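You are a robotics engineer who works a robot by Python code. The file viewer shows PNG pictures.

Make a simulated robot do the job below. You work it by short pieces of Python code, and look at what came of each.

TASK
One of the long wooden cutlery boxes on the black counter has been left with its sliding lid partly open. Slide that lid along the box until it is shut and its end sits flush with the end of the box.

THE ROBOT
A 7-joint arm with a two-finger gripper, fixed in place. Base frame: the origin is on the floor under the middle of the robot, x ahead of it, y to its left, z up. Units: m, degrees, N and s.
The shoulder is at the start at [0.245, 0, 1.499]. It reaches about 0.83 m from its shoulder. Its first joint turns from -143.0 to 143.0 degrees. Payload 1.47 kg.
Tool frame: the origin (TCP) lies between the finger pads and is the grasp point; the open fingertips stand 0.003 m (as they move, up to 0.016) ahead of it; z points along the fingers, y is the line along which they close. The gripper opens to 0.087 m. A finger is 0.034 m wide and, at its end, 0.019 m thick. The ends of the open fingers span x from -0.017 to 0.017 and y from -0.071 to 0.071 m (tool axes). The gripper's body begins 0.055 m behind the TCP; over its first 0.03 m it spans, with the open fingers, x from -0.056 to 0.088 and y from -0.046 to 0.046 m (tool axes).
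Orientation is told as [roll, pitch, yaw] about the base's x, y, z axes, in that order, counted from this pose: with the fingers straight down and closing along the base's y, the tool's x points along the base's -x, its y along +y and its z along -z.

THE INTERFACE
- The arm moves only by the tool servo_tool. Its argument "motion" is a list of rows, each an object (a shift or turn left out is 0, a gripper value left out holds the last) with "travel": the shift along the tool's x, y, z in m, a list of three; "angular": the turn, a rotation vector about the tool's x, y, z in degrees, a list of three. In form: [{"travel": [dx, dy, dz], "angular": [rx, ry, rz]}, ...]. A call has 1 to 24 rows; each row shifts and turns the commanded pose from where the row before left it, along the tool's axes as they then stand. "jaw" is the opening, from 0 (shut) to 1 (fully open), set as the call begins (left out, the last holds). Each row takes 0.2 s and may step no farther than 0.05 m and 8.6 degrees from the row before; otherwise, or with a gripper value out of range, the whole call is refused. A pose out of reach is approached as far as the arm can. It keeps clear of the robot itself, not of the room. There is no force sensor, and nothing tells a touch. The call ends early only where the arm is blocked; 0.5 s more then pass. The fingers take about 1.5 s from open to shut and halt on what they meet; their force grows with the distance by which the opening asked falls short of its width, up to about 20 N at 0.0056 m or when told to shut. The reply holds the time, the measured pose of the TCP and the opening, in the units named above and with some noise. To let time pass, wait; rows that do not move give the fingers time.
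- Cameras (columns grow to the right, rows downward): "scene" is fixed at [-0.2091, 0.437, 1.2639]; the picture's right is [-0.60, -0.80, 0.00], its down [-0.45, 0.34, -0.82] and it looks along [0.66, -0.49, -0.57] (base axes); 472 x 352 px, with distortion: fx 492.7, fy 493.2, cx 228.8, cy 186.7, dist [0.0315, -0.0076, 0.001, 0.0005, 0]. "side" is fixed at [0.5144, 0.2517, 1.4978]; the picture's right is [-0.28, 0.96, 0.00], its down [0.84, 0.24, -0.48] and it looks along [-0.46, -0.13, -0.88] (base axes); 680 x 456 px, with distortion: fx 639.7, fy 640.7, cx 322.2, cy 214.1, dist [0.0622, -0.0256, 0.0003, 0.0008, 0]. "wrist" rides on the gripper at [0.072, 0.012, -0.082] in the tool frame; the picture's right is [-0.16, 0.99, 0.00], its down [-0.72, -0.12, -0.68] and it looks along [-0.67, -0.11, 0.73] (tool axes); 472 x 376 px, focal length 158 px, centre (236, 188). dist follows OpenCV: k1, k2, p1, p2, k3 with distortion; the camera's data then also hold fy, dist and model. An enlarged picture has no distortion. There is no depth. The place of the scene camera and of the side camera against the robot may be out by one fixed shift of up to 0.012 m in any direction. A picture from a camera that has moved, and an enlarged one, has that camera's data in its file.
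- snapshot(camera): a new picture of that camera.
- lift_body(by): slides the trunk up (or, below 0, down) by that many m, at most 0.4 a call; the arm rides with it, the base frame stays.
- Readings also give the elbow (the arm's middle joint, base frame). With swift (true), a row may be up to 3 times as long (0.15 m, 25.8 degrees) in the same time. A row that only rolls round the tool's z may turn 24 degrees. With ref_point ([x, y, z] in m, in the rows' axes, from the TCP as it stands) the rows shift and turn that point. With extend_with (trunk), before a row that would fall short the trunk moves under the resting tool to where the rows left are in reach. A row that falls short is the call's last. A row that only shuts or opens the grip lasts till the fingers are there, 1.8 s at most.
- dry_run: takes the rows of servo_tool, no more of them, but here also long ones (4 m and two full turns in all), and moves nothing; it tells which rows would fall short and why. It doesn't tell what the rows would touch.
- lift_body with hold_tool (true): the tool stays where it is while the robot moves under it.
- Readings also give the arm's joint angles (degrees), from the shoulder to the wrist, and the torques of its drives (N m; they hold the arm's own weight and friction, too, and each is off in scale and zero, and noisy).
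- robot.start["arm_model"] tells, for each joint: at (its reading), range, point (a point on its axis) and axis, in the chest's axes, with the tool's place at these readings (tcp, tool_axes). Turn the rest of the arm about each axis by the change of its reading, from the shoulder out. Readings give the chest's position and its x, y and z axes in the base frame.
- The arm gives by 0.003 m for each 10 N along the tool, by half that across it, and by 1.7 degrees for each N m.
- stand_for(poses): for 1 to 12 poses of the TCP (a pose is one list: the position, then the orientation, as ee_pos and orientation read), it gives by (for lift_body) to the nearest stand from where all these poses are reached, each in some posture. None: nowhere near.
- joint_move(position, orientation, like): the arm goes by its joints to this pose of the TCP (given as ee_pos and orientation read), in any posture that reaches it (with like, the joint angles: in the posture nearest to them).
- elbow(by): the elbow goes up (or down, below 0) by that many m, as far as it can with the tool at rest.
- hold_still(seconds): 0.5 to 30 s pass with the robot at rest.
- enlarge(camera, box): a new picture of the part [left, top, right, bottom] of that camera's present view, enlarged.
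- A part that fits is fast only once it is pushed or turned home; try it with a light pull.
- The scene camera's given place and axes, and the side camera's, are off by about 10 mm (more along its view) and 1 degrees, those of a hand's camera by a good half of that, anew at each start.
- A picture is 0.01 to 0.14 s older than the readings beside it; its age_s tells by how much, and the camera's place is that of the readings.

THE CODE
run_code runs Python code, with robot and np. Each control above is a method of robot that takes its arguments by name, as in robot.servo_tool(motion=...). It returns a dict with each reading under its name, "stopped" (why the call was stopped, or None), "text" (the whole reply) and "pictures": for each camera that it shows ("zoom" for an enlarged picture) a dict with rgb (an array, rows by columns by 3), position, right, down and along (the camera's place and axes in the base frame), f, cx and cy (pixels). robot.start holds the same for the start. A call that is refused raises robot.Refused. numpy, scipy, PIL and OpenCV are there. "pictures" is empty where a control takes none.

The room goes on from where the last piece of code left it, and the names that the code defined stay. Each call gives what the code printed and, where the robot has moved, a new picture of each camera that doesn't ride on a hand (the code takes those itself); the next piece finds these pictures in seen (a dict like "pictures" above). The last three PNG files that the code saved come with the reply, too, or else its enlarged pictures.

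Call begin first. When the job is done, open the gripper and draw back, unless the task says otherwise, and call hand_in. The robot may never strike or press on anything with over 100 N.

Request:
begin()

```text
The code runs in /workdir/runs/start0.
time: 0.0
ee_pos: [0.4423, -0.0023, 0.9601]
orientation: [-0.1, 0.0, 0.0]
gripper_width: 0.0869
joint angles: [7.9, -4.4, 20.5, 36.1, 46.4, -39.3, 29.4]
joint torques: [0.53, 3.71, 0.09, 3.11, -0.01, -0.02, -0.04]
elbow: [0.3055, -0.0836, 1.144]
trunk travel left (down, up): [-0.789, 0.451]
chest position: [-0.0005, -0.0007, 1.4138]
chest axes: [[1.0, -0.0002, 0.0], [0.0002, 1.0, 0.0], [0.0, 0.0, 1.0]]
at 0 s; pictures: scene, side
```

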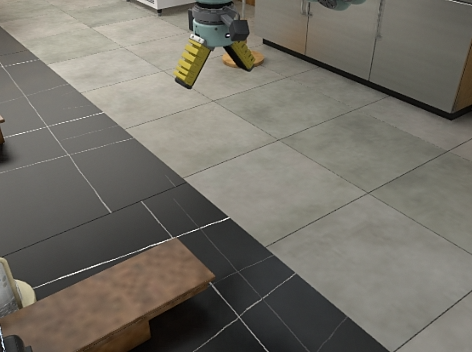

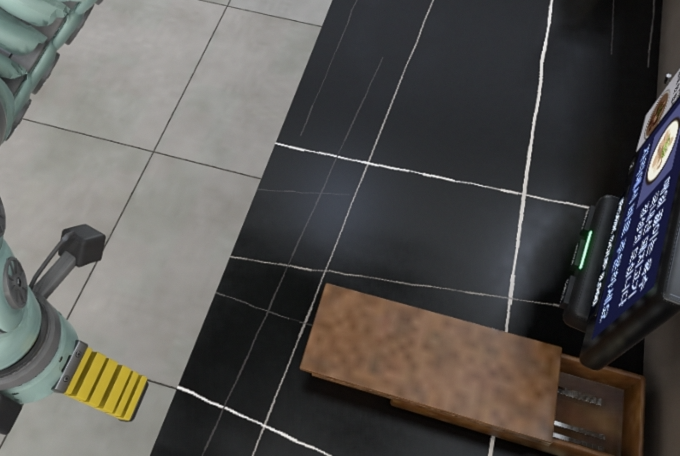

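```python
from PIL import Image
import cv2
print({k:v for k,v in robot.start.items() if k!='pictures'})
for k,p in robot.start['pictures'].items():
    print(k,{a:b for a,b in p.items() if a!='rgb'})
w=robot.snapshot(camera='wrist')
p=w['pictures']['wrist']
print({a:b for a,b in p.items() if a!='rgb'})
Image.fromarray(p['rgb']).resize((944,752),Image.LANCZOS).save('w.png')
z=robot.enlarge(camera='side',box=[280,200,680,456]);Image.fromarray(z['pictures']['zoom']['rgb']).save('z1.png')
print({a:b for a,b in z['pictures']['zoom'].items() if a!='rgb'}, z['pictures']['zoom']['rgb'].shape)
z=robot.enlarge(camera='scene',box=[0,180,260,352]);Image.fromarray(z['pictures']['zoom']['rgb']).save('z2.png')
```

```text
{'stopped': None, 'text': 'time: 0.0\nee_pos: [0.4423, -0.0023, 0.9601]\norientation: [-0.1, 0.0, 0.0]\ngripper_width: 0.0869\njoint angles: [7.9, -4.4, 20.5, 36.1, 46.4, -39.3, 29.4]\njoint torques: [0.53, 3.71, 0.09, 3.11, -0.01, -0.02, -0.04]\nelbow: [0.3055, -0.0836, 1.144]\ntrunk travel left (down, up): [-0.789, 0.451]\nchest position: [-0.0005, -0.0007, 1.4138]\nchest axes: [[1.0, -0.0002, 0.0], [0.0002, 1.0, 0.0], [0.0, 0.0, 1.0]]', 'time': 0.0, 'ee_pos': [0.4423, -0.0023, 0.9601], 'orientation': [-0.1, 0.0, 0.0], 'gripper_width': 0.0869, 'joint angles': [7.9, -4.4, 20.5, 36.1, 46.4, -39.3, 29.4], 'joint torques': [0.53, 3.71, 0.09, 3.11, -0.01, -0.02, -0.04], 'elbow': [0.3055, -0.0836, 1.144], 'trunk travel left (down, up)': [-0.789, 0.451], 'chest position': [-0.0005, -0.0007, 1.4138], 'chest axes': [[1.0, -0.0002, 0.0], [0.0002, 1.0, 0.0], [0.0, 0.0, 1.0]], 'arm_model': {'at': [7.87, -4.36, 20.53, 36.14, 46.36, -39.29, 29.4], 'range': [[-141.0, 141.0], [-24.0, 37.0], [-36.0, 36.0], [-17.0, 37.0], [-164.0, 164.0], [-39.0, 39.0], [-172.0, 172.0]], 'point': [[0.245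, 0.0, 0.085], [0.2344, 0.0015, -0.0933], [0.2117, -0.012, -0.1819], [0.3028, -0.0806, -0.2703], [0.339, -0.0602, -0.2483], [0.4421, -0.0021, -0.2715], [0.4421, -0.0021, -0.3315]], 'axis': [[0.0, 0.0, -1.0], [-0.411, -2.9717, 0.0], [-1.9297, 0.2669, 0.4528], [0.1761, -3.069, 2.5594], [0.7704, 0.4338, 0.4672], [1.4722, -2.6139, -0.0002], [-0.0003, -0.0001, -1.0]], 'slides': [False, False, False, False, False, False, False], 'tcp': [0.4421, -0.0021, -0.4539], 'tool_axes': [[-1.0, 0.0002, 0.0003], [0.0002, 1.0, -0.0001], [-0.0003, -0.0001, -1.0]]}}
scene {'position': array([-0.2091,  0.437 ,  1.2639]), 'right': array([-0.5968, -0.8024,  0.    ]), 'down': array([-0.4538,  0.3375, -0.8247]), 'along': array([ 0.6617, -0.4922, -0.5656]), 'f': 492.7, 'cx': 228.8, 'cy': 186.7, 'fy': 493.2, 'dist': array([ 0.0315, -0.0076,  0.001 ,  0.0005,  0.    ]), 'model': 'radial', 'age_s': 0.038}
wrist {'position': array([0.3693, 0.0101, 1.0414]), 'right': array([ 0.1599,  0.9872, -0.0013]), 'down': array([ 0.723 , -0.1162,  0.6811]), 'along': array([ 0.6722, -0.1099, -0.7322]), 'f': 158.4, 'cx': 236.0, 'cy': 188.0, 'age_s': 0.025}
side {'position': array([0.5144, 0.2517, 1.4978]), 'right': array([-0.2766,  0.961 ,  0.    ]), 'down': array([ 0.841 ,  0.2421, -0.4838]), 'along': array([-0.4649, -0.1338, -0.8752]), 'f': 639.7, 'cx': 322.2, 'cy': 214.1, 'fy': 640.7, 'dist': array([ 0.0622, -0.0256,  0.0003,  0.0008,  0.    ]), 'model': 'radial', 'age_s': 0.043}
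{'position': array([0.3693, 0.0101, 1.0414]), 'right': array([ 0.1599,  0.9872, -0.0013]), 'down': array([ 0.723 , -0.1162,  0.6811]), 'along': array([ 0.6722, -0.1099, -0.7322]), 'f': 158.4, 'cx': 236.0, 'cy': 188.0, 'age_s': 0.025}
{'position': array([0.5144, 0.2517, 1.4978]), 'right': array([-0.2766,  0.961 ,  0.    ]), 'down': array([ 0.841 ,  0.2421, -0.4838]), 'along': array([-0.4649, -0.1338, -0.8752]), 'f': 1104.8, 'cx': 72.8, 'cy': 37.2, 'age_s': 0.043} (455, 680, 3)
at 0 s; pictures: w.png, z1.png, z2.png
```

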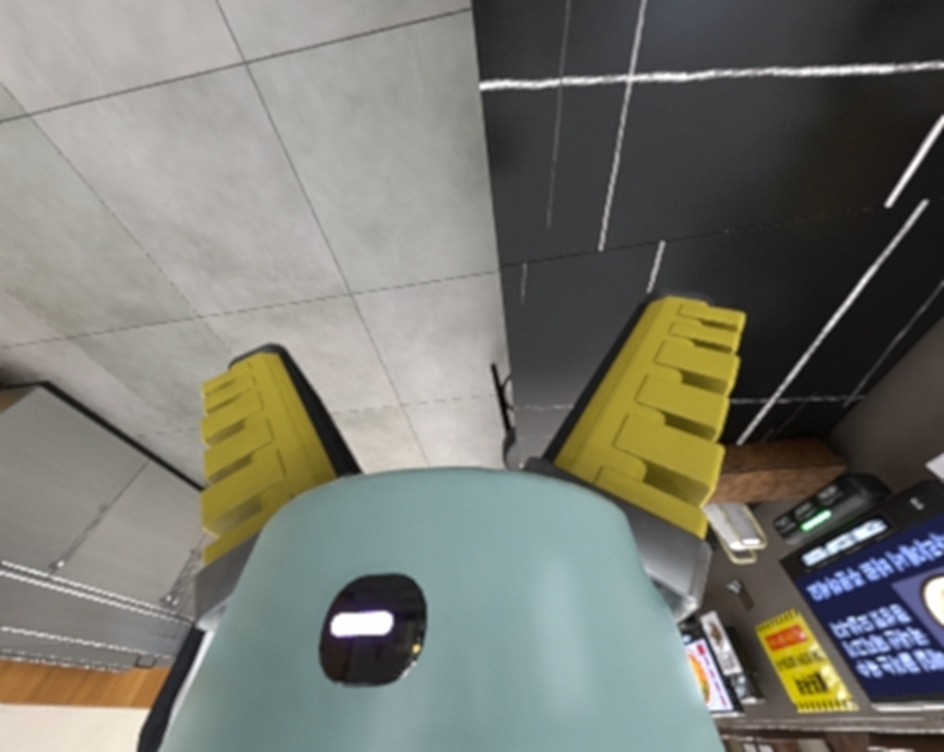

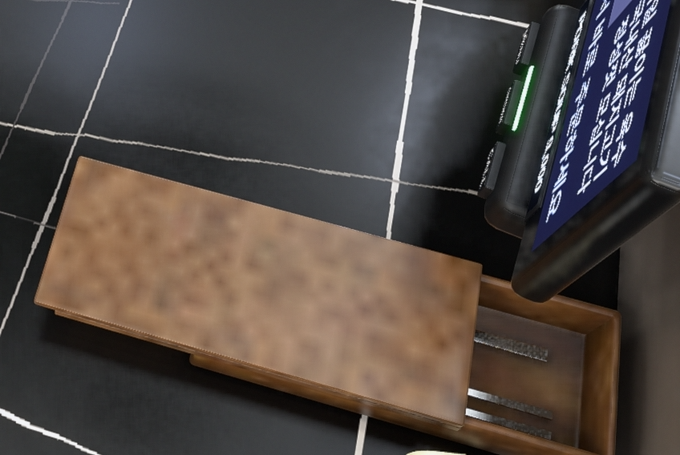

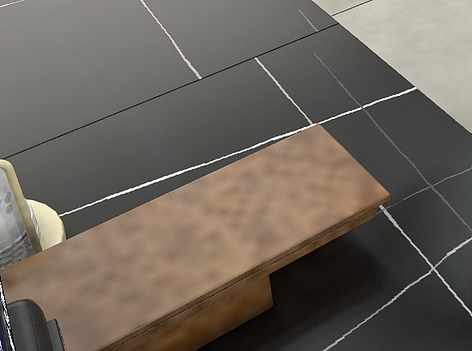

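```python
def ray(p,u,v):
    f=p['f'];fy=p.get('fy',f)
    if 'dist' in p:
        K=np.array([[f,0,p['cx']],[0,fy,p['cy']],[0,0,1]])
        x,y=cv2.undistortPoints(np.array([[[u,v]]],float),K,np.array(p['dist']))[0,0]
    else: x,y=(u-p['cx'])/f,(v-p['cy'])/fy
    d=np.array(p['along'])+x*np.array(p['right'])+y*np.array(p['down'])
    return np.array(p['position']),d/np.linalg.norm(d)
def tri(*rs):
    A=np.zeros((3,3));b=np.zeros(3)
    for o,d in rs:
        M=np.eye(3)-np.outer(d,d);A+=M;b+=M@o
    x=np.linalg.solve(A,b)
    return x,[round(float(np.linalg.norm(np.cross(x-o,d))),4) for o,d in rs]
def onz(p,u,v,z):
    o,d=ray(p,u,v);return o+d*(z-o[2])/d[2]
def proj(p,X):
    d=np.array(X)-p['position'];x=d@p['right']/(d@p['along']);y=d@p['down']/(d@p['along'])
    if 'dist' in p:
        k1,k2,p1,p2,k3=p['dist'];r=x*x+y*y;g=1+k1*r+k2*r*r+k3*r**3
        x,y=x*g+2*p1*x*y+p2*(r+2*x*x),y*g+p1*(r+2*y*y)+2*p2*x*y
    return np.array([p['cx']+p['f']*x,p['cy']+p.get('fy',p['f'])*y])
np.set_printoptions(precision=4,suppress=True)
S=robot.start['pictures']['scene'];D=robot.start['pictures']['side']
print(tri(ray(S,177,238),ray(D,301,369)))
print(tri(ray(S,215,277),ray(D,326,284)))
print('counter edge/white line',tri(ray(S,230,218),ray(D,178,387)))
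print('cross',tri(ray(S,241,316),ray(D,327,271)))
for uv in [(301,369),(326,284),(562,348),(553,443),(644,376)]: print(uv,onz(D,*uv,0.85))
z=robot.enlarge(camera='side',box=[280,270,450,440]);Image.fromarray(z['pictures']['zoom']['rgb']).save('z1.png')
z=robot.enlarge(camera='side',box=[510,300,680,456]);Image.fromarray(z['pictures']['zoom']['rgb']).save('z3.png')
z=robot.enlarge(camera='scene',box=[110,230,230,352]);Image.fromarray(z['pictures']['zoom']['rgb']).save('z2.png')
```

```text
(array([0.3203, 0.1596, 0.7564]), [0.0127, 0.0127])
(array([0.2116, 0.1608, 0.7596]), [0.0106, 0.0106])
counter edge/white line (array([0.369 , 0.0159, 0.6986]), [0.0101, 0.0101])
cross (array([0.1702, 0.1486, 0.7067]), [0.0134, 0.0134])
(301, 369) [0.349  0.1816 0.85  ]
(326, 284) [0.2527 0.1807 0.85  ]
(562, 348) [0.2529 0.4326 0.85  ]
(553, 443) [0.3489 0.4332 0.85  ]
(644, 376) [0.2587 0.5128 0.85  ]
at 0 s; pictures: z1.png, z3.png, z2.png
```

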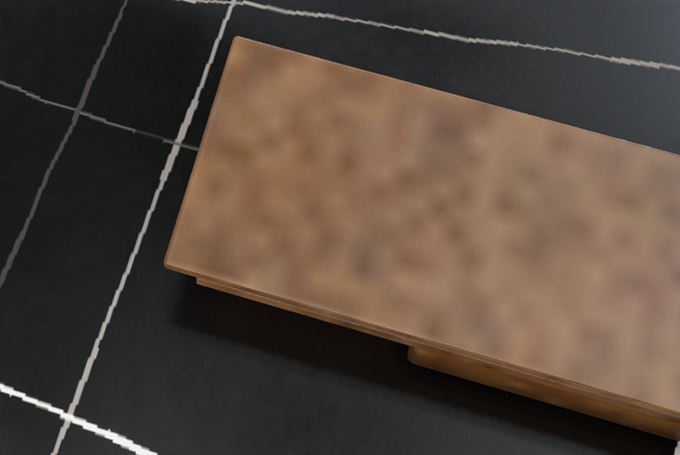

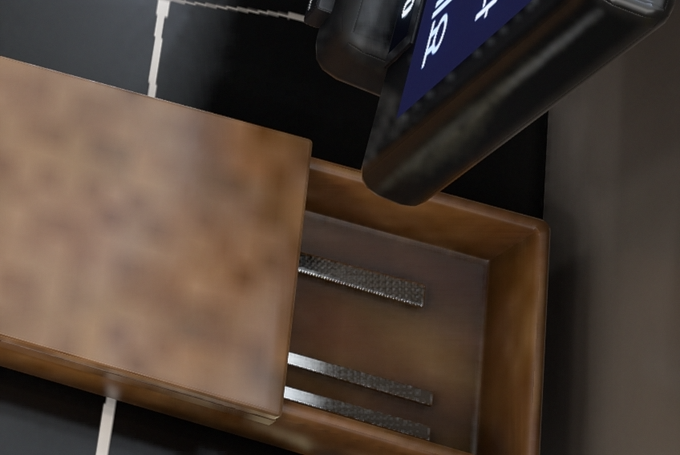

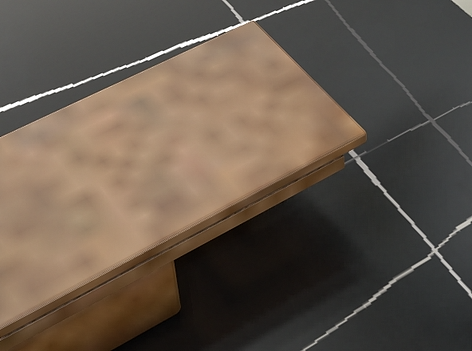

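```python
from scipy.spatial.transform import Rotation as Rot
R0=np.diag([-1.,1,-1])
def Rof(o): return Rot.from_euler('xyz',o,degrees=True).as_matrix()@R0
last=w
def state():
    global last
    last=robot.hold_still(seconds=0.5);return last
def rows_to(p0,Ra,p1,Rb,step=0.03,astep=6,n=None):
    p0=np.array(p0,float);p1=np.array(p1,float)
    rv=Rot.from_matrix(Ra.T@Rb).as_rotvec()
    if n is None: n=int(max(1,np.ceil(np.linalg.norm(p1-p0)/step),np.ceil(np.degrees(np.linalg.norm(rv))/astep)))
    rows=[];R=Ra.copy()
    for i in range(n):
        rows.append({'travel':(R.T@(p1-p0)/n).tolist(),'angular':np.degrees(rv/n).tolist()})
        R=R@Rot.from_rotvec(rv/n).as_matrix()
    return rows
for o in ([0,0,90],[0,0,0],[0,0,-90],[0,0,180]):
    print(o,robot.stand_for(poses=[[0.266,0.08,0.9]+o,[0.266,0.12,0.74]+o,[0.266,0.25,0.74]+o])['text'])
Ra=Rof(last['orientation'])
rows=rows_to(last['ee_pos'],Ra,[0.28,0.08,0.92],Rof([0,0,90]))
print(robot.dry_run(motion=rows)['text'])
```

```text
[0, 0, 90] by: None
[0, 0, 0] by: None
[0, 0, -90] by: None
[0, 0, 180] by: None
Traceback (most recent call last):
  File "code3", line 20, in <module>
    Ra=Rof(last['orientation'])
           ~~~~^^^^^^^^^^^^^^^
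KeyError: 'orientation'
at 0 s; pictures: scene, side
```

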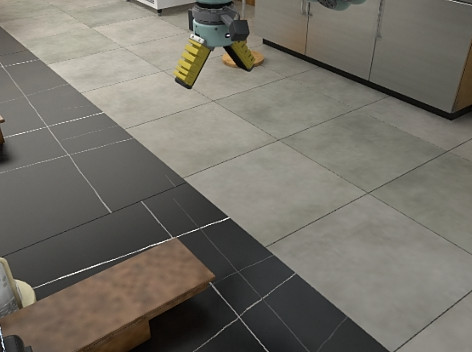

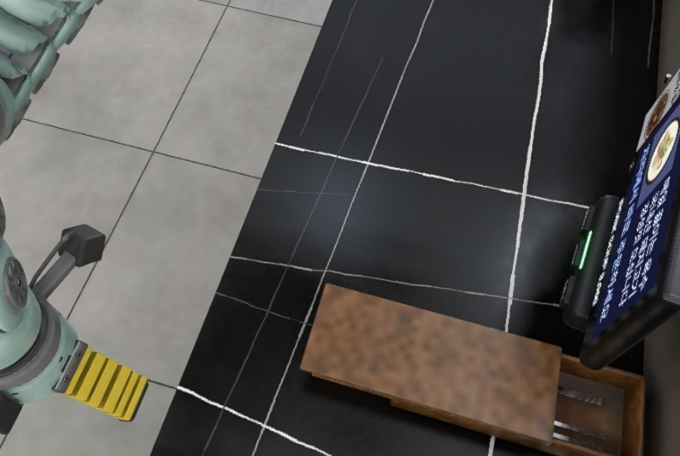

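```python
state();print(last['text'])
for o in ([0,0,90],[0,0,0],[0,0,-90],[0,0,180]):
    for pos in ([0.266,0.08,0.9],[0.266,0.12,0.74],[0.266,0.18,0.74],[0.266,0.25,0.74]):
        print(o,pos,robot.stand_for(poses=[pos+o])['text'])
Ra=Rof(last['orientation'])
rows=rows_to(last['ee_pos'],Ra,[0.28,0.08,0.92],Rof([0,0,90]))
print(robot.dry_run(motion=rows)['text'])
```

```text
time: 0.5
ee_pos: [0.4422, -0.0022, 0.96]
orientation: [-0.1, 0.0, 0.0]
gripper_width: 0.0869
joint angles: [7.9, -4.4, 20.5, 36.1, 46.4, -39.3, 29.4]
joint torques: [0.58, 3.88, 0.05, 2.79, -0.02, 0.0, -0.04]
elbow: [0.3028, -0.0824, 1.1432]
trunk travel left (down, up): [-0.789, 0.451]
chest position: [-0.0005, -0.0007, 1.4138]
chest axes: [[1.0, 0.0, 0.0], [0.0, 1.0, 0.0], [0.0, 0.0, 1.0]]
[0, 0, 90] [0.266, 0.08, 0.9] by: 0.0
[0, 0, 90] [0.266, 0.12, 0.74] by: -0.1
[0, 0, 90] [0.266, 0.18, 0.74] by: -0.1
[0, 0, 90] [0.266, 0.25, 0.74] by: -0.2
[0, 0, 0] [0.266, 0.08, 0.9] by: 0.0
[0, 0, 0] [0.266, 0.12, 0.74] by: -0.1
[0, 0, 0] [0.266, 0.18, 0.74] by: -0.1
[0, 0, 0] [0.266, 0.25, 0.74] by: -0.2
[0, 0, -90] [0.266, 0.08, 0.9] by: 0.0
[0, 0, -90] [0.266, 0.12, 0.74] by: -0.1
[0, 0, -90] [0.266, 0.18, 0.74] by: -0.1
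[0, 0, -90] [0.266, 0.25, 0.74] by: -0.2
[0, 0, 180] [0.266, 0.08, 0.9] by: 0.0
[0, 0, 180] [0.266, 0.12, 0.74] by: -0.1
[0, 0, 180] [0.266, 0.18, 0.74] by: -0.1
[0, 0, 180] [0.266, 0.25, 0.74] by: -0.2
would fall short: row 3, 4, 5, 6, 8, 10 (row 3: joint 3, 4 at its end (1 is at the shoulder); short by 0.005 m and 2.0 degrees; the last pose is in reach with the trunk moved by 0.05 m; with extend_with the robot looks for a place from which the rows are in reach)
at 1 s; pictures: scene, side
```

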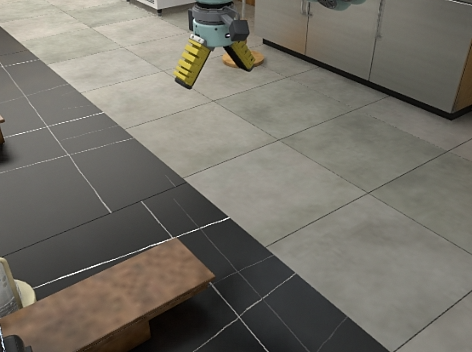

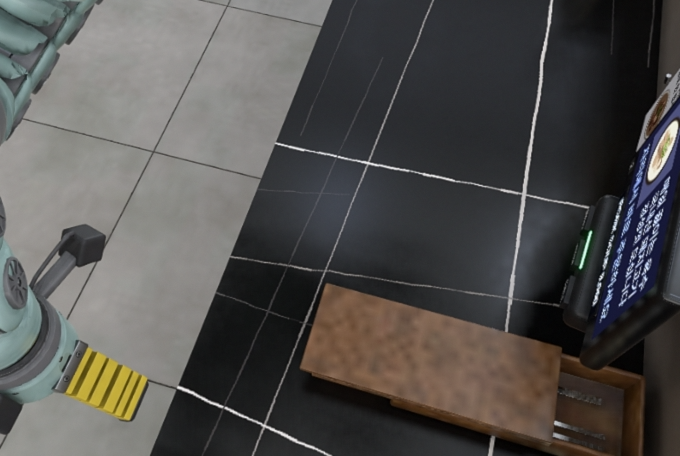

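```python
for o in ([0,0,90],[0,0,0]):
    print(o,robot.stand_for(poses=[[0.266,y,0.745]+o for y in (0.11,0.14,0.17,0.2,0.23,0.26)])['text'])
for tgt in ([0.30,0.05,0.88],[0.266,0.1,0.87],[0.35,0.1,0.89]):
    rows=rows_to(last['ee_pos'],Ra,tgt,Rof([0,0,90]))
    print(tgt,robot.dry_run(motion=rows)['text'])
```

```text
[0, 0, 90] by: -0.1
[0, 0, 0] by: -0.1
[0.3, 0.05, 0.88] would fall short: row 10, 11, 12, 13, 14, 15, 16 (row 10: the arm would meet the robot's body; short by 0.011 m and 6.0 degrees; the last pose is in reach with the trunk moved by 0.05 m; with extend_with the robot looks for a place from which the rows are in reach)
[0.266, 0.1, 0.87] would fall short: row 9, 10, 11, 12, 13, 14, 15, 16 (row 9: the arm would meet the robot's body; short by 0.014 m and 6.0 degrees; another posture of the arm reaches the last pose; with extend_with the robot looks for a place from which the rows are in reach)
[0.35, 0.1, 0.89] every row is in reach
at 1 s; pictures: scene, side
```

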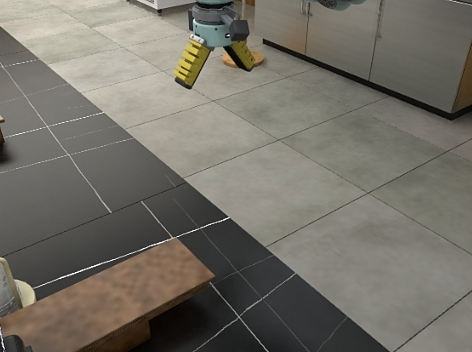

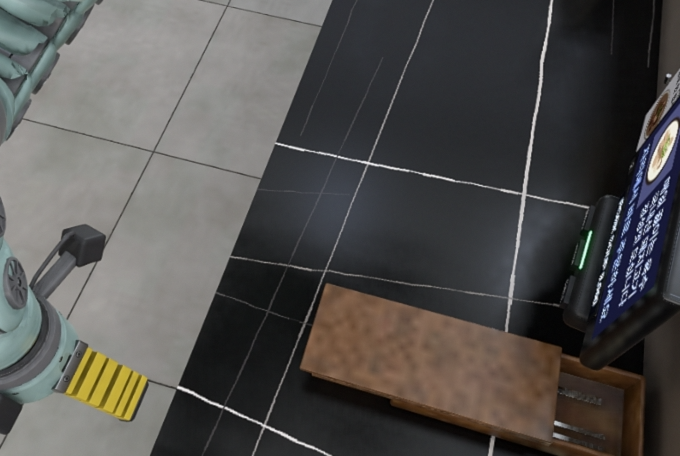

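```python
views=[]
def go(pos,o,step=0.03,astep=6,jaw=None,check=True,**kw):
    global last
    rows=rows_to(last['ee_pos'],Rof(last['orientation']),pos,Rof(o),step,astep)
    assert len(rows)<=24,len(rows)
    if check:
        t=robot.dry_run(motion=rows)['text']
        if 'every row' not in t:
            print('NOT MOVED:',t);return False
    if jaw is not None: kw['jaw']=jaw
    last=robot.servo_tool(motion=rows,**kw)
    print(last['stopped'],last['ee_pos'],last['orientation'],last['gripper_width'],last['joint angles'],last['elbow'],last['chest position'])
    return True
def wshot(name='w.png',s=2):
    p=robot.snapshot(camera='wrist')['pictures']['wrist'];views.append(p)
    Image.fromarray(p['rgb']).resize((472*s,376*s),Image.LANCZOS).save(name);print('view',len(views)-1,p['position']);return p
def zoom(cam,box,name):
    p=robot.enlarge(camera=cam,box=box)['pictures']['zoom'];Image.fromarray(p['rgb']).save(name);return p
go([0.35,0.1,0.89],[0,0,90])
state()
wshot()
```

```text
None [0.3507, 0.1003, 0.8901] [0.0, 0.1, 89.7] 0.0869 [-51.9, -9.3, 28.4, 32.6, 47.7, -29.2, -4.9] [0.3321, -0.0548, 1.1465] [-0.0005, -0.0007, 1.4136]
view 0 [0.3377 0.0297 0.9722]
at 5 s; pictures: scene, side, w.png
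```

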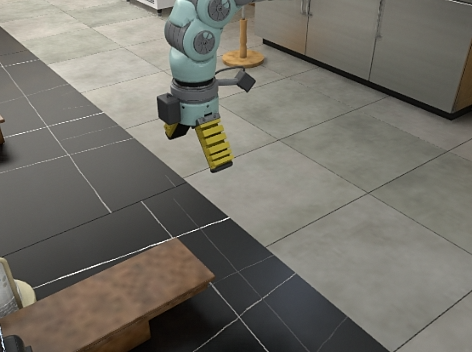

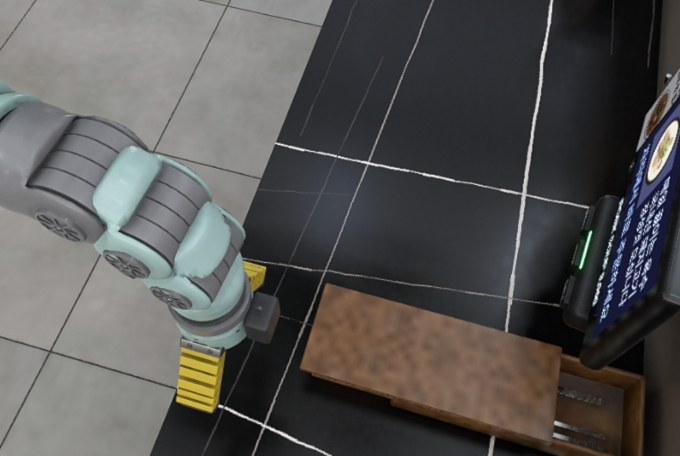

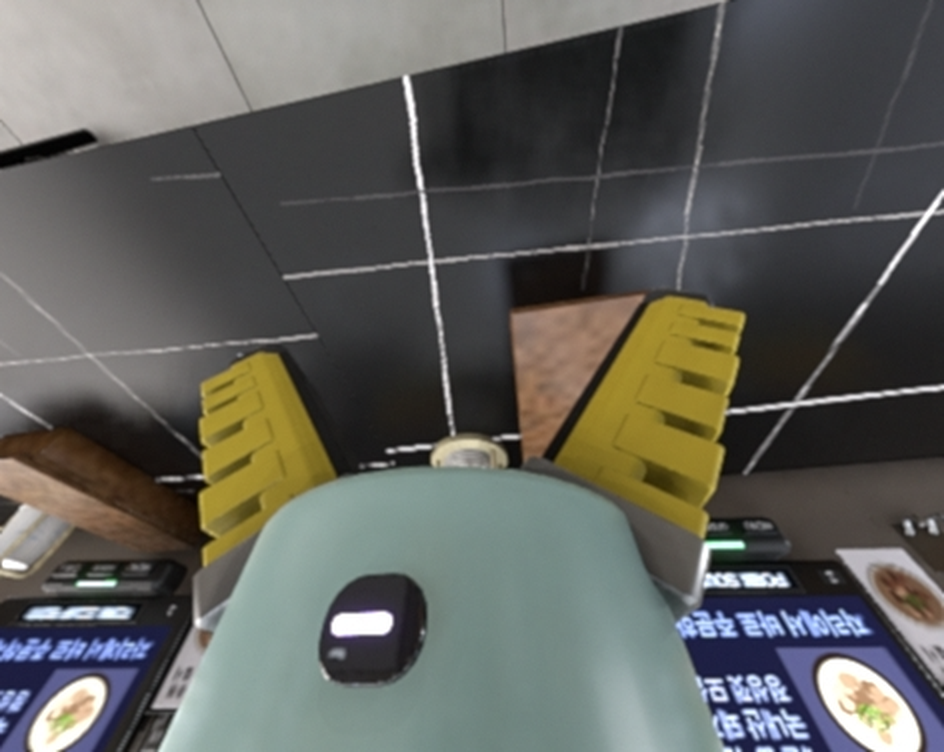

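```python
Z=[]
Z.append(zoom('wrist',[180,30,380,230],'za.png'))
print(Z[-1]['rgb'].shape)
last=robot.lift_body(by=-0.08);print(last['text'])
state()
wshot()
Z.append(zoom('wrist',[180,30,380,230],'zb.png'))
```

```text
(376, 472, 3)
time: 6.8
ee_pos: [0.3499, 0.1006, 0.8113]
orientation: [-0.1, 0.1, 90.0]
gripper_width: 0.0869
joint angles: [-52.7, -9.4, 28.7, 32.5, 47.9, -28.9, -4.6]
joint torques: [0.67, 2.49, 0.87, 2.71, -0.02, -0.03, -0.04]
elbow: [0.3365, -0.055, 1.0673]
trunk travel left (down, up): [-0.709, 0.531]
chest position: [0.0001, -0.0005, 1.3348]
chest axes: [[1.0, 0.0, 0.0], [0.0, 1.0, 0.0], [0.0, 0.0, 1.0]]
view 1 [0.3374 0.0289 0.8925]
at 7 s; pictures: scene, side, za.png, w.png, zb.png
```

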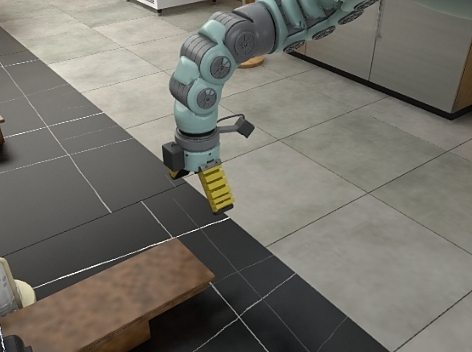

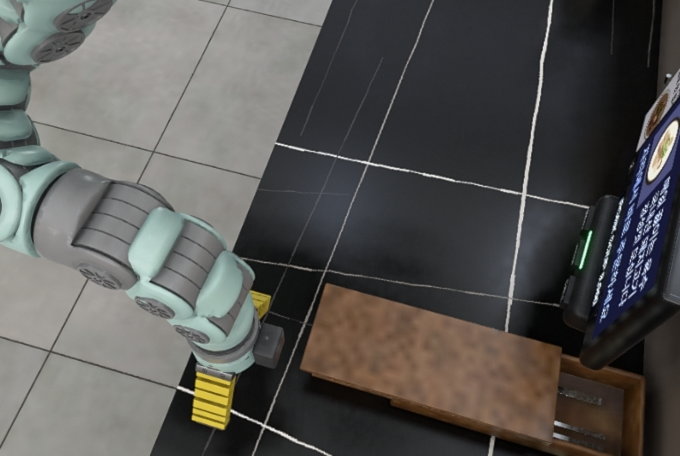

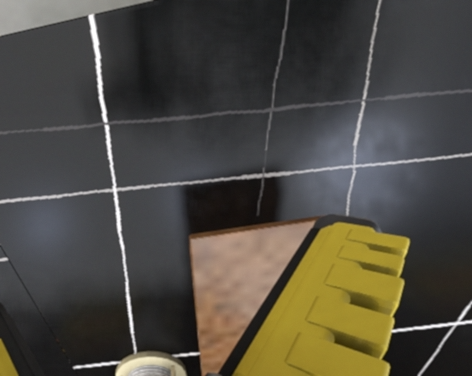

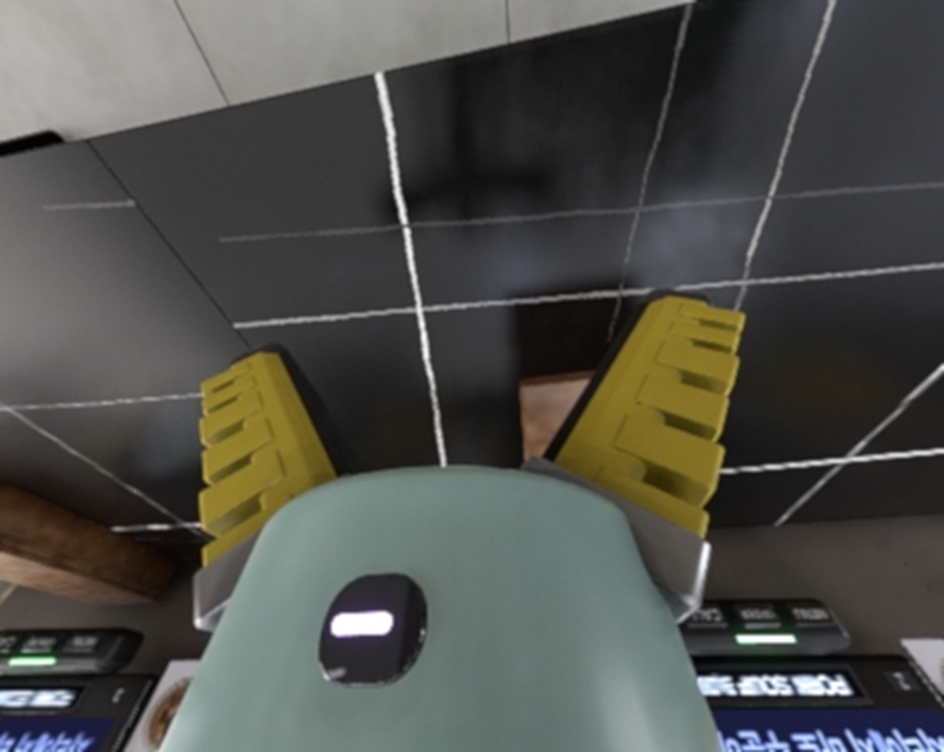

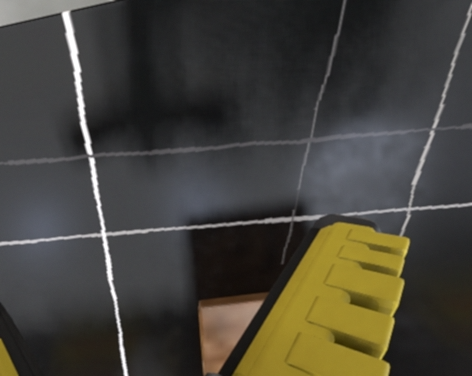

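```python
pts={'lidcorner':((190.5,238),(200,305),(177,238),(301,369)),
'x1':((114.5,189),(103,234),None,(264,427)),
'x2':((354.5,165),(412,209),(241,316),(327,271)),
'x3':((272,110),(311,141),None,(275,316)),
'x4':((365,99),(432,130),None,(289,265)),
'edge':((92,15),(67,12),(230,218),(178,387))}
for k,(a,b,s,d) in pts.items():
    print(k,tri(ray(Z[0],*a),ray(Z[1],*b)), tri(ray(Z[0],*a),ray(Z[1],*b),ray(D,*d)), tri(ray(Z[0],*a),ray(Z[1],*b),ray(S,*s)) if s else '')
for tgt in ([0.266,0.1,0.8],[0.266,0.12,0.79],[0.266,0.12,0.745],[0.29,0.12,0.79],[0.266,0.2,0.80]):
    rows=rows_to(last['ee_pos'],Rof(last['orientation']),tgt,Rof([0,0,90]),step=0.015)
    print(tgt,robot.dry_run(motion=rows)['text'])
```

```text
lidcorner (array([0.3288, 0.1667, 0.7548]), [0.0002, 0.0002]) (array([0.3271, 0.1702, 0.7514]), [0.0017, 0.0018, 0.0033]) (array([0.3251, 0.1546, 0.763 ]), [0.007, 0.0053, 0.012])
x1 (array([0.3922, 0.1366, 0.7005]), [0.0002, 0.0002]) (array([0.3918, 0.1403, 0.6954]), [0.0019, 0.0022, 0.004]) 
x2 (array([0.1799, 0.1486, 0.7044]), [0.0001, 0.0001]) (array([0.1679, 0.1581, 0.6872]), [0.0021, 0.002, 0.0008]) (array([0.1764, 0.1435, 0.7049]), [0.0063, 0.006, 0.0123])
x3 (array([0.2534, 0.0956, 0.6993]), [0.0002, 0.0002]) (array([0.2417, 0.1056, 0.6662]), [0.0023, 0.0027, 0.0013]) 
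x4 (array([0.1806, 0.1018, 0.6941]), [0.0006, 0.0006]) (array([0.1732, 0.1051, 0.6837]), [0.0015, 0.001, 0.0007]) 
edge (array([0.3774, 0.0197, 0.6986]), [0.0003, 0.0003]) (array([0.3758, 0.0217, 0.6992]), [0.0023, 0.0026, 0.0049]) (array([0.3729, 0.0155, 0.7026]), [0.006, 0.0054, 0.0115])
[0.266, 0.1, 0.8] every row is in reach
[0.266, 0.12, 0.79] every row is in reach
[0.266, 0.12, 0.745] every row is in reach
[0.29, 0.12, 0.79] every row is in reach
[0.266, 0.2, 0.8] every row is in reach
at 7 s; pictures: scene, side
```

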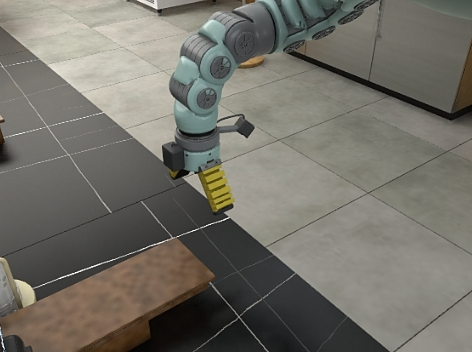

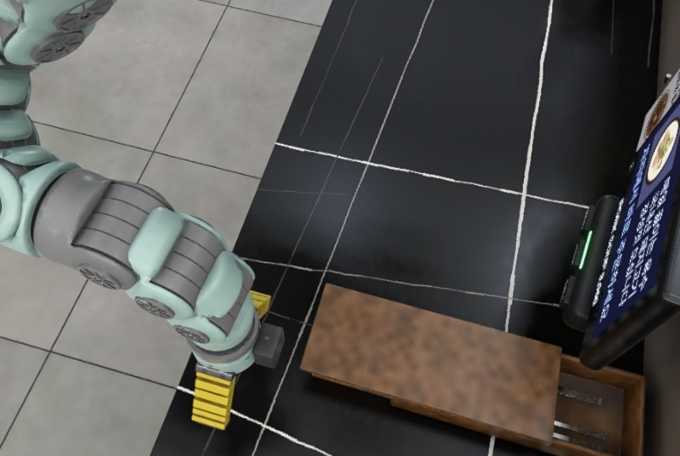

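```python
go([0.272,0.11,0.80],[0,0,90],step=0.015)
state();print(last['ee_pos'],last['orientation'])
wshot()
Z.append(zoom('wrist',[140,110,340,270],'zb.png'))
```

```text
None [0.2716, 0.1092, 0.7977] [-0.1, 0.1, 90.0] 0.0869 [-79.1, -11.9, 17.1, 33.5, 27.1, -30.9, 12.1] [0.3041, -0.0489, 1.0384] [0.0002, -0.0005, 1.3348]
[0.2711, 0.1091, 0.7975] [-0.1, 0.1, 90.0]
view 2 [0.2594 0.0368 0.8799]
at 10 s; pictures: scene, side, w.png, zb.png
```

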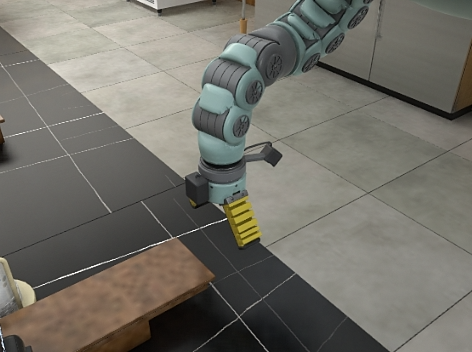

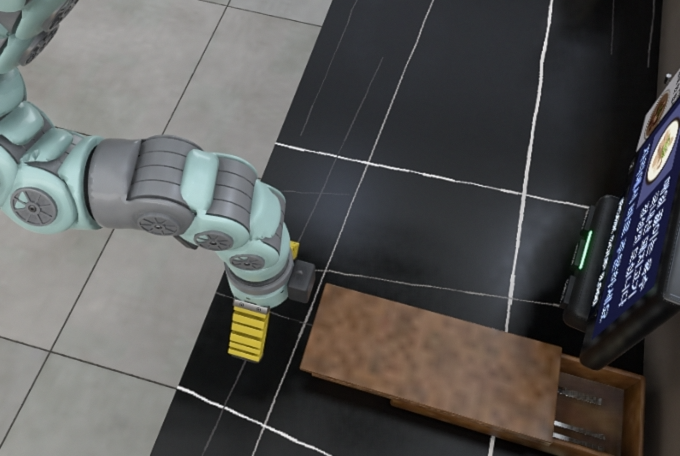

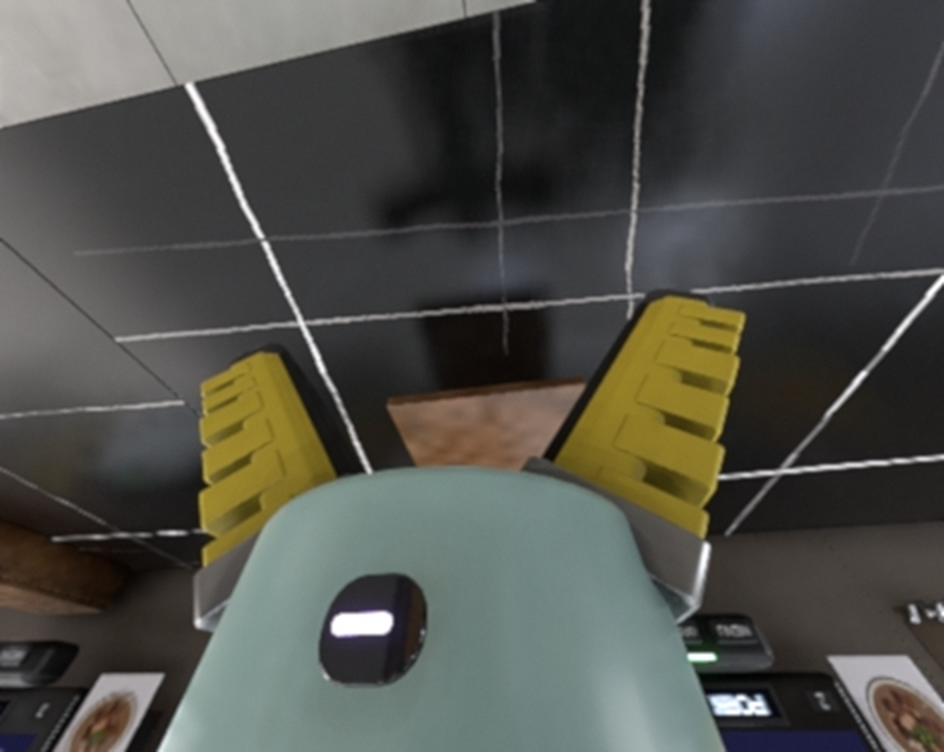

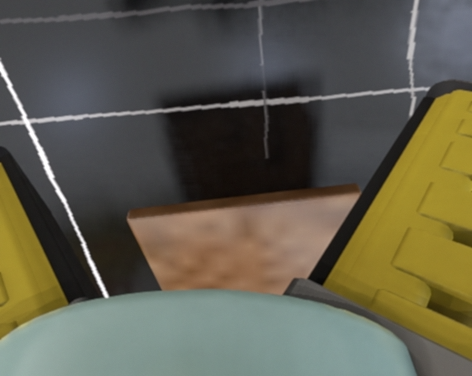

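```python
print(tri(ray(Z[0],190.5,238),ray(Z[1],200,305),ray(Z[2],127.5,218.5)))
for zt in (0.755,0.758):
    print(onz(Z[2],127.5,218.5,zt),onz(Z[2],359,190.5,zt))
    for uv in [(301,369),(326,284),(562,348),(553,443),(644,376),(390,403)]: print(uv,onz(D,*uv,zt))
last=robot.servo_tool(motion=[{}],jaw=0)
state();print(last['text'])
A=zoom('scene',[150,150,290,300],'za.png')
B=zoom('side',[200,240,400,420],'zb.png')
wshot()
```

```text
(array([0.3291, 0.1646, 0.7574]), [0.0005, 0.0004, 0.0002])
[0.3306 0.1671 0.755 ] [0.2176 0.1651 0.755 ]
(301, 369) [0.3248 0.1714 0.755 ]
(326, 284) [0.2143 0.1703 0.755 ]
(562, 348) [0.2146 0.4592 0.755 ]
(553, 443) [0.3246 0.4598 0.755 ]
(644, 376) [0.2212 0.5511 0.755 ]
(390, 403) [0.3336 0.2797 0.755 ]
[0.3289 0.164  0.758 ] [0.2186 0.162  0.758 ]
(301, 369) [0.3255 0.1717 0.758 ]
(326, 284) [0.2155 0.1706 0.758 ]
(562, 348) [0.2158 0.4583 0.758 ]
(553, 443) [0.3254 0.459  0.758 ]
(644, 376) [0.2224 0.5499 0.758 ]
(390, 403) [0.3343 0.2796 0.758 ]
time: 11.8
ee_pos: [0.2711, 0.1091, 0.7976]
orientation: [-0.1, 0.1, 90.0]
gripper_width: 0.0
joint angles: [-79.1, -11.9, 17.1, 33.5, 27.1, -30.9, 12.1]
joint torques: [0.58, 1.38, 0.34, 3.31, -0.01, -0.04, -0.04]
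elbow: [0.3041, -0.0489, 1.0384]
trunk travel left (down, up): [-0.709, 0.531]
chest position: [0.0001, -0.0005, 1.3348]
chest axes: [[1.0, 0.0, 0.0], [0.0, 1.0, 0.0], [0.0, 0.0, 1.0]]
view 3 [0.2593 0.0367 0.88  ]
at 12 s; pictures: scene, side, za.png, zb.png, w.png
```

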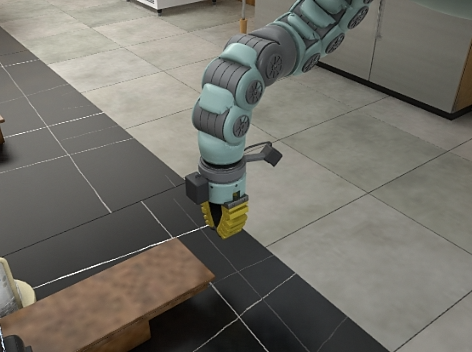

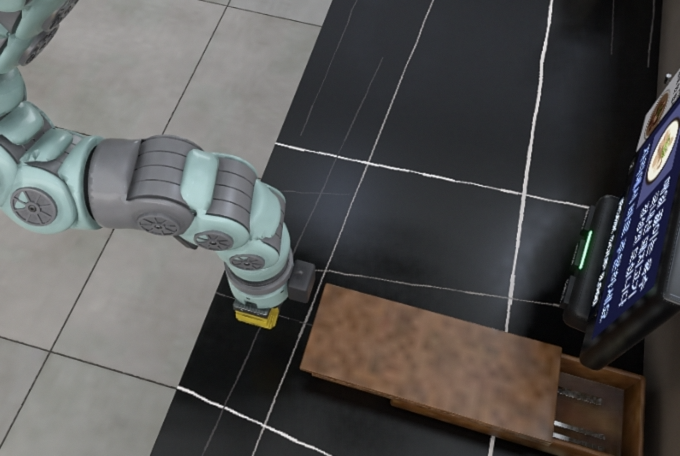

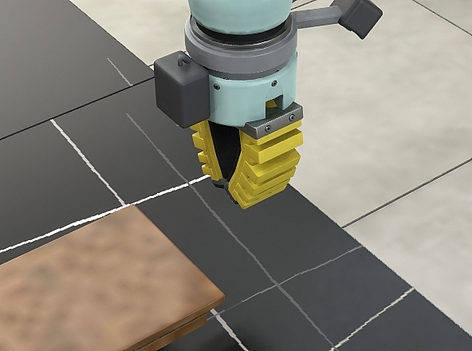

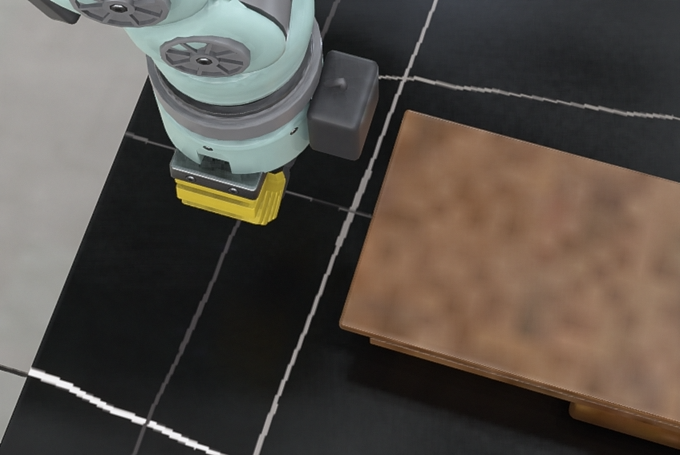

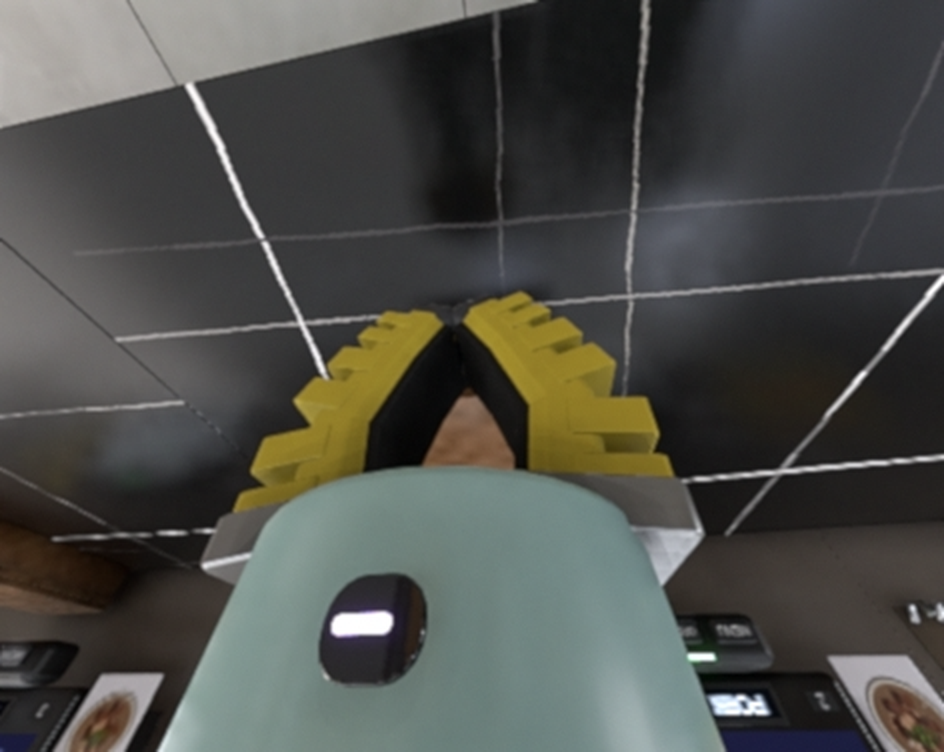

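```python
refF=zoom('side',[350,345,465,422],'r1.png')
refB=zoom('side',[555,345,680,456],'r2.png')
refS=zoom('scene',[110,280,200,352],'r3.png')
last=robot.lift_body(by=-0.05);state();print(last['ee_pos'],last['orientation'])
p=np.array(last['ee_pos']);R=Rof(last['orientation'])
rows=rows_to(p,R,[0.273,0.125,0.742],Rof([0,0,90]),n=2)+rows_to([0.273,0.125,0.742],Rof([0,0,90]),[0.273,0.26,0.742],Rof([0,0,90]),step=0.01)
print(robot.dry_run(motion=rows)['text'])
```

```text
[0.2724, 0.1087, 0.7481] [-0.1, 0.1, 90.0]
every row is in reach
at 14 s; pictures: scene, side, r1.png, r2.png, r3.png
```

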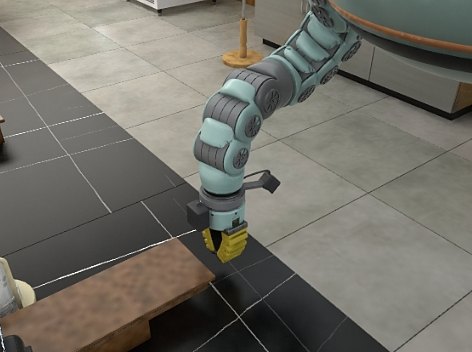

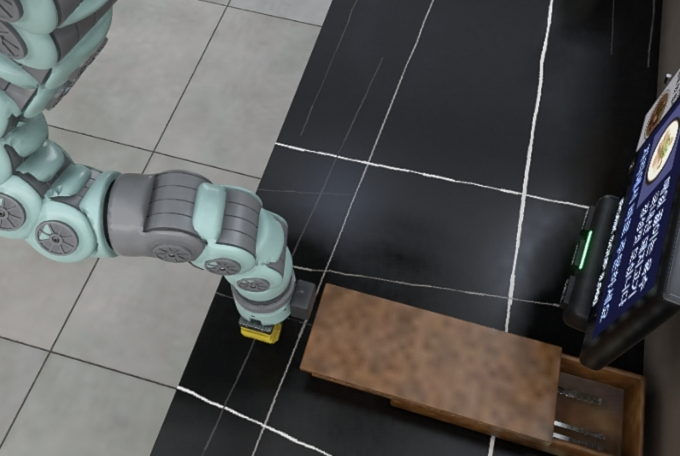

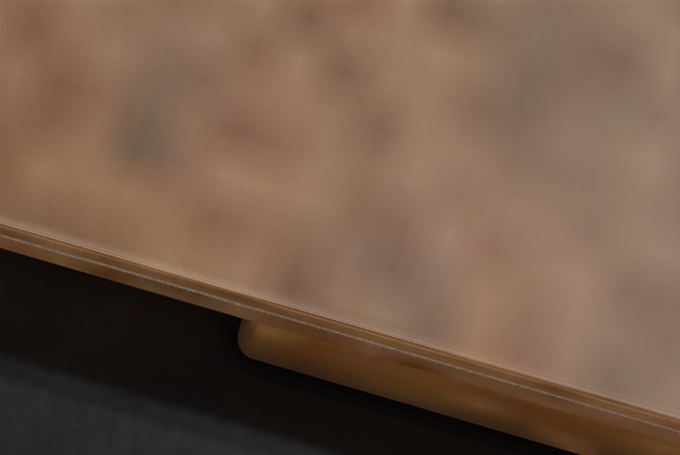

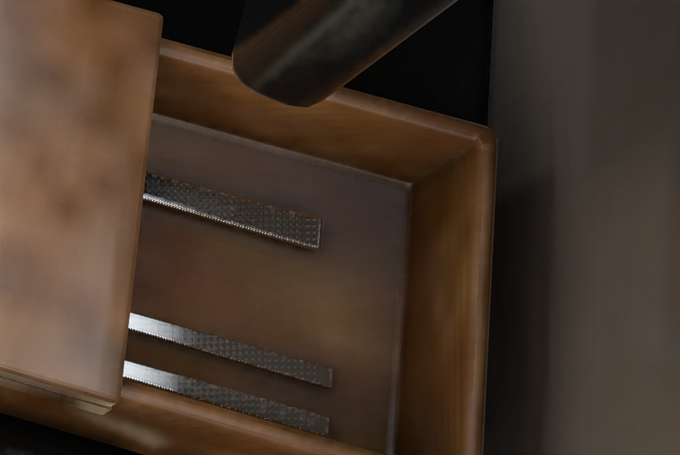

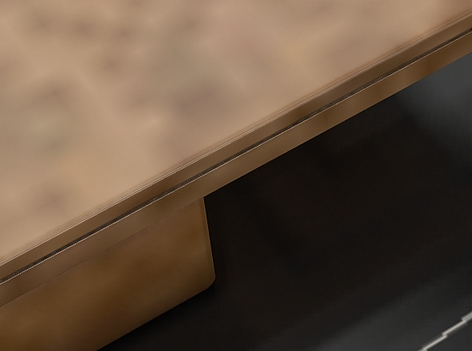

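```python
for z_ in (0.70,0.705): print('box front bottom',onz(refF,238,350,z_), onz(refS,215,280,z_))
for z_ in (0.74,0.745,0.75): print('box back top',onz(refB,497,135,z_))
print('lid back',onz(refB,163,15,0.757),onz(refB,120,402,0.757))
print('scene lid front',onz(S,215,277,0.757),onz(S,177,238,0.757))
go([0.273,0.135,0.742],[0,0,90],step=0.008)
state();print(last['ee_pos'],last['orientation'],last['joint torques'])
A=zoom('scene',[140,200,260,320],'za.png')
B=zoom('side',[230,260,380,400],'zb.png')
wshot()
```

```text
box front bottom [0.3215 0.2824 0.7   ] [0.2175 0.2556 0.7   ]
box front bottom [0.3228 0.2822 0.705 ] [0.2138 0.2572 0.705 ]
box back top [0.2172 0.5588 0.74  ]
box back top [0.2191 0.5568 0.745 ]
box back top [0.2211 0.5548 0.75  ]
lid back [0.2149 0.4586 0.757 ] [0.325  0.4586 0.757 ]
scene lid front [0.2122 0.1483 0.757 ] [0.318  0.1468 0.757 ]
None [0.2717, 0.1359, 0.7437] [0.0, 0.1, 90.1] 0.0 [-84.9, -9.9, 15.6, 31.9, 26.8, -31.3, 13.3] [0.3087, -0.0208, 0.9798] [-0.0, 0.0015, 1.2844]
[0.2719, 0.1355, 0.7436] [-0.1, 0.1, 90.0] [0.59, 2.11, 0.55, 3.74, 0.0, -0.03, -0.04]
view 4 [0.2621 0.0649 0.8235]
at 15 s; pictures: scene, side, za.png, zb.png, w.png
```

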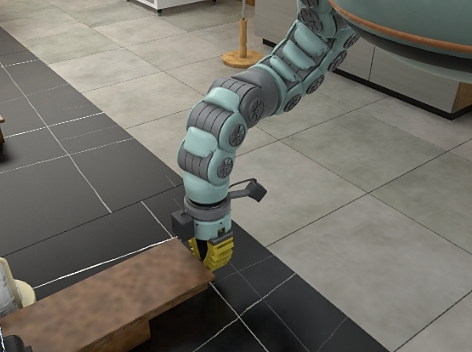

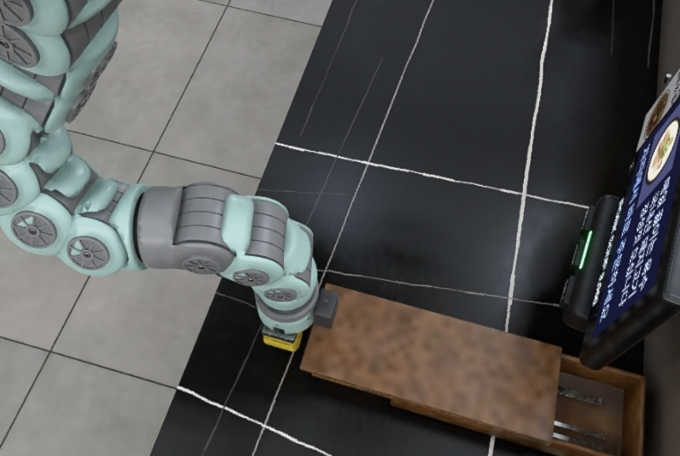

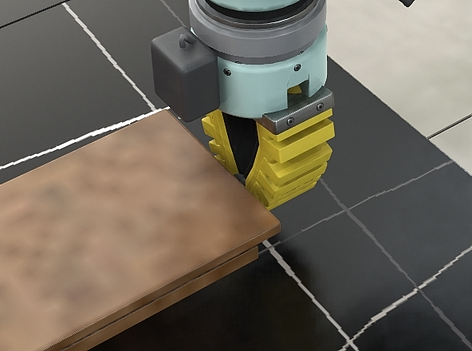

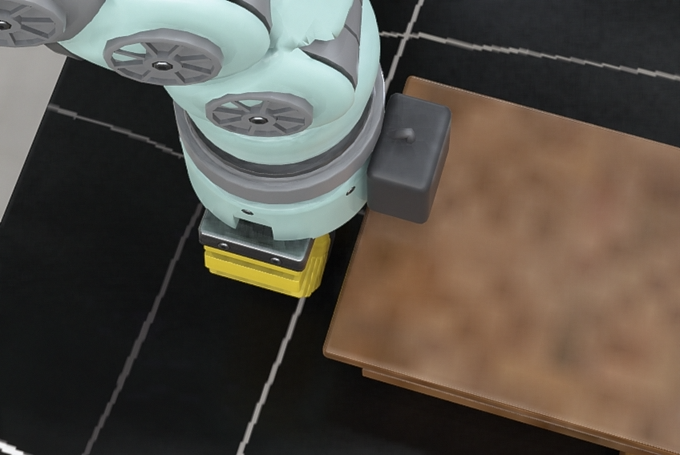

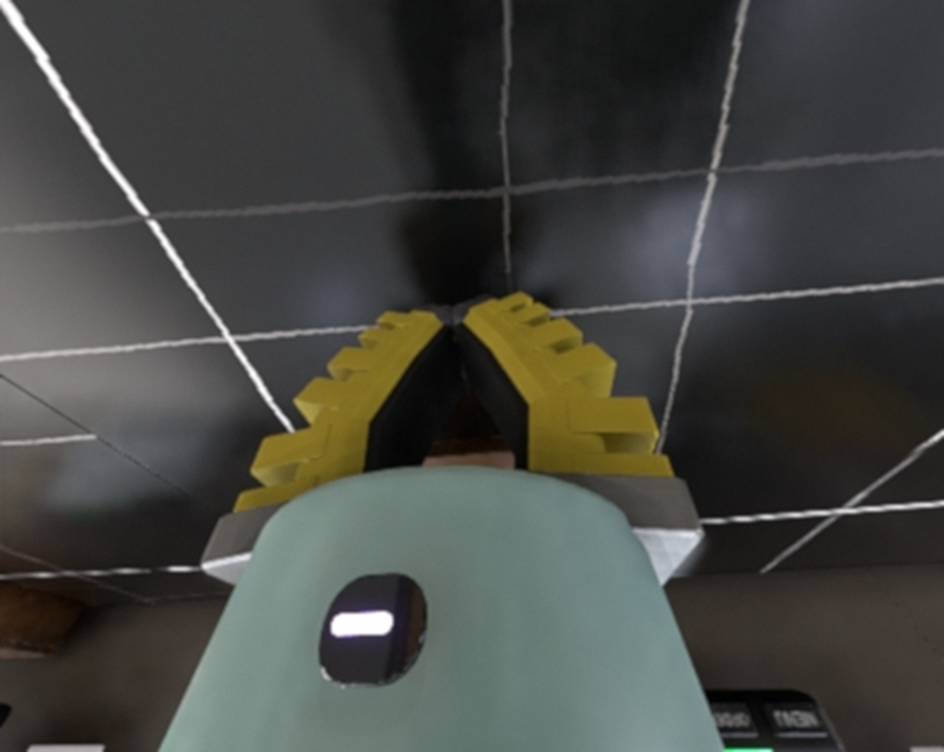

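```python
go([0.273,0.185,0.741],[0,0,90],step=0.004)
state();print(last['ee_pos'],last['orientation'],last['joint torques'])
A=zoom('scene',[110,230,230,352],'za.png')
B=zoom('side',[555,345,680,456],'zb.png')
print('lid back edge now; see picture')
```

```text
None [0.2723, 0.1844, 0.7426] [0.5, -0.2, 89.9] 0.0 [-89.5, -6.3, 13.6, 29.5, 26.1, -32.0, 12.0] [0.3087, 0.0261, 0.9742] [-0.0, 0.0014, 1.2844]
[0.2721, 0.1845, 0.7427] [0.5, -0.2, 89.9] [0.64, 3.56, 0.74, 4.1, 0.0, 0.24, -0.04]
lid back edge now; see picture
at 19 s; pictures: scene, side, za.png, zb.png
```

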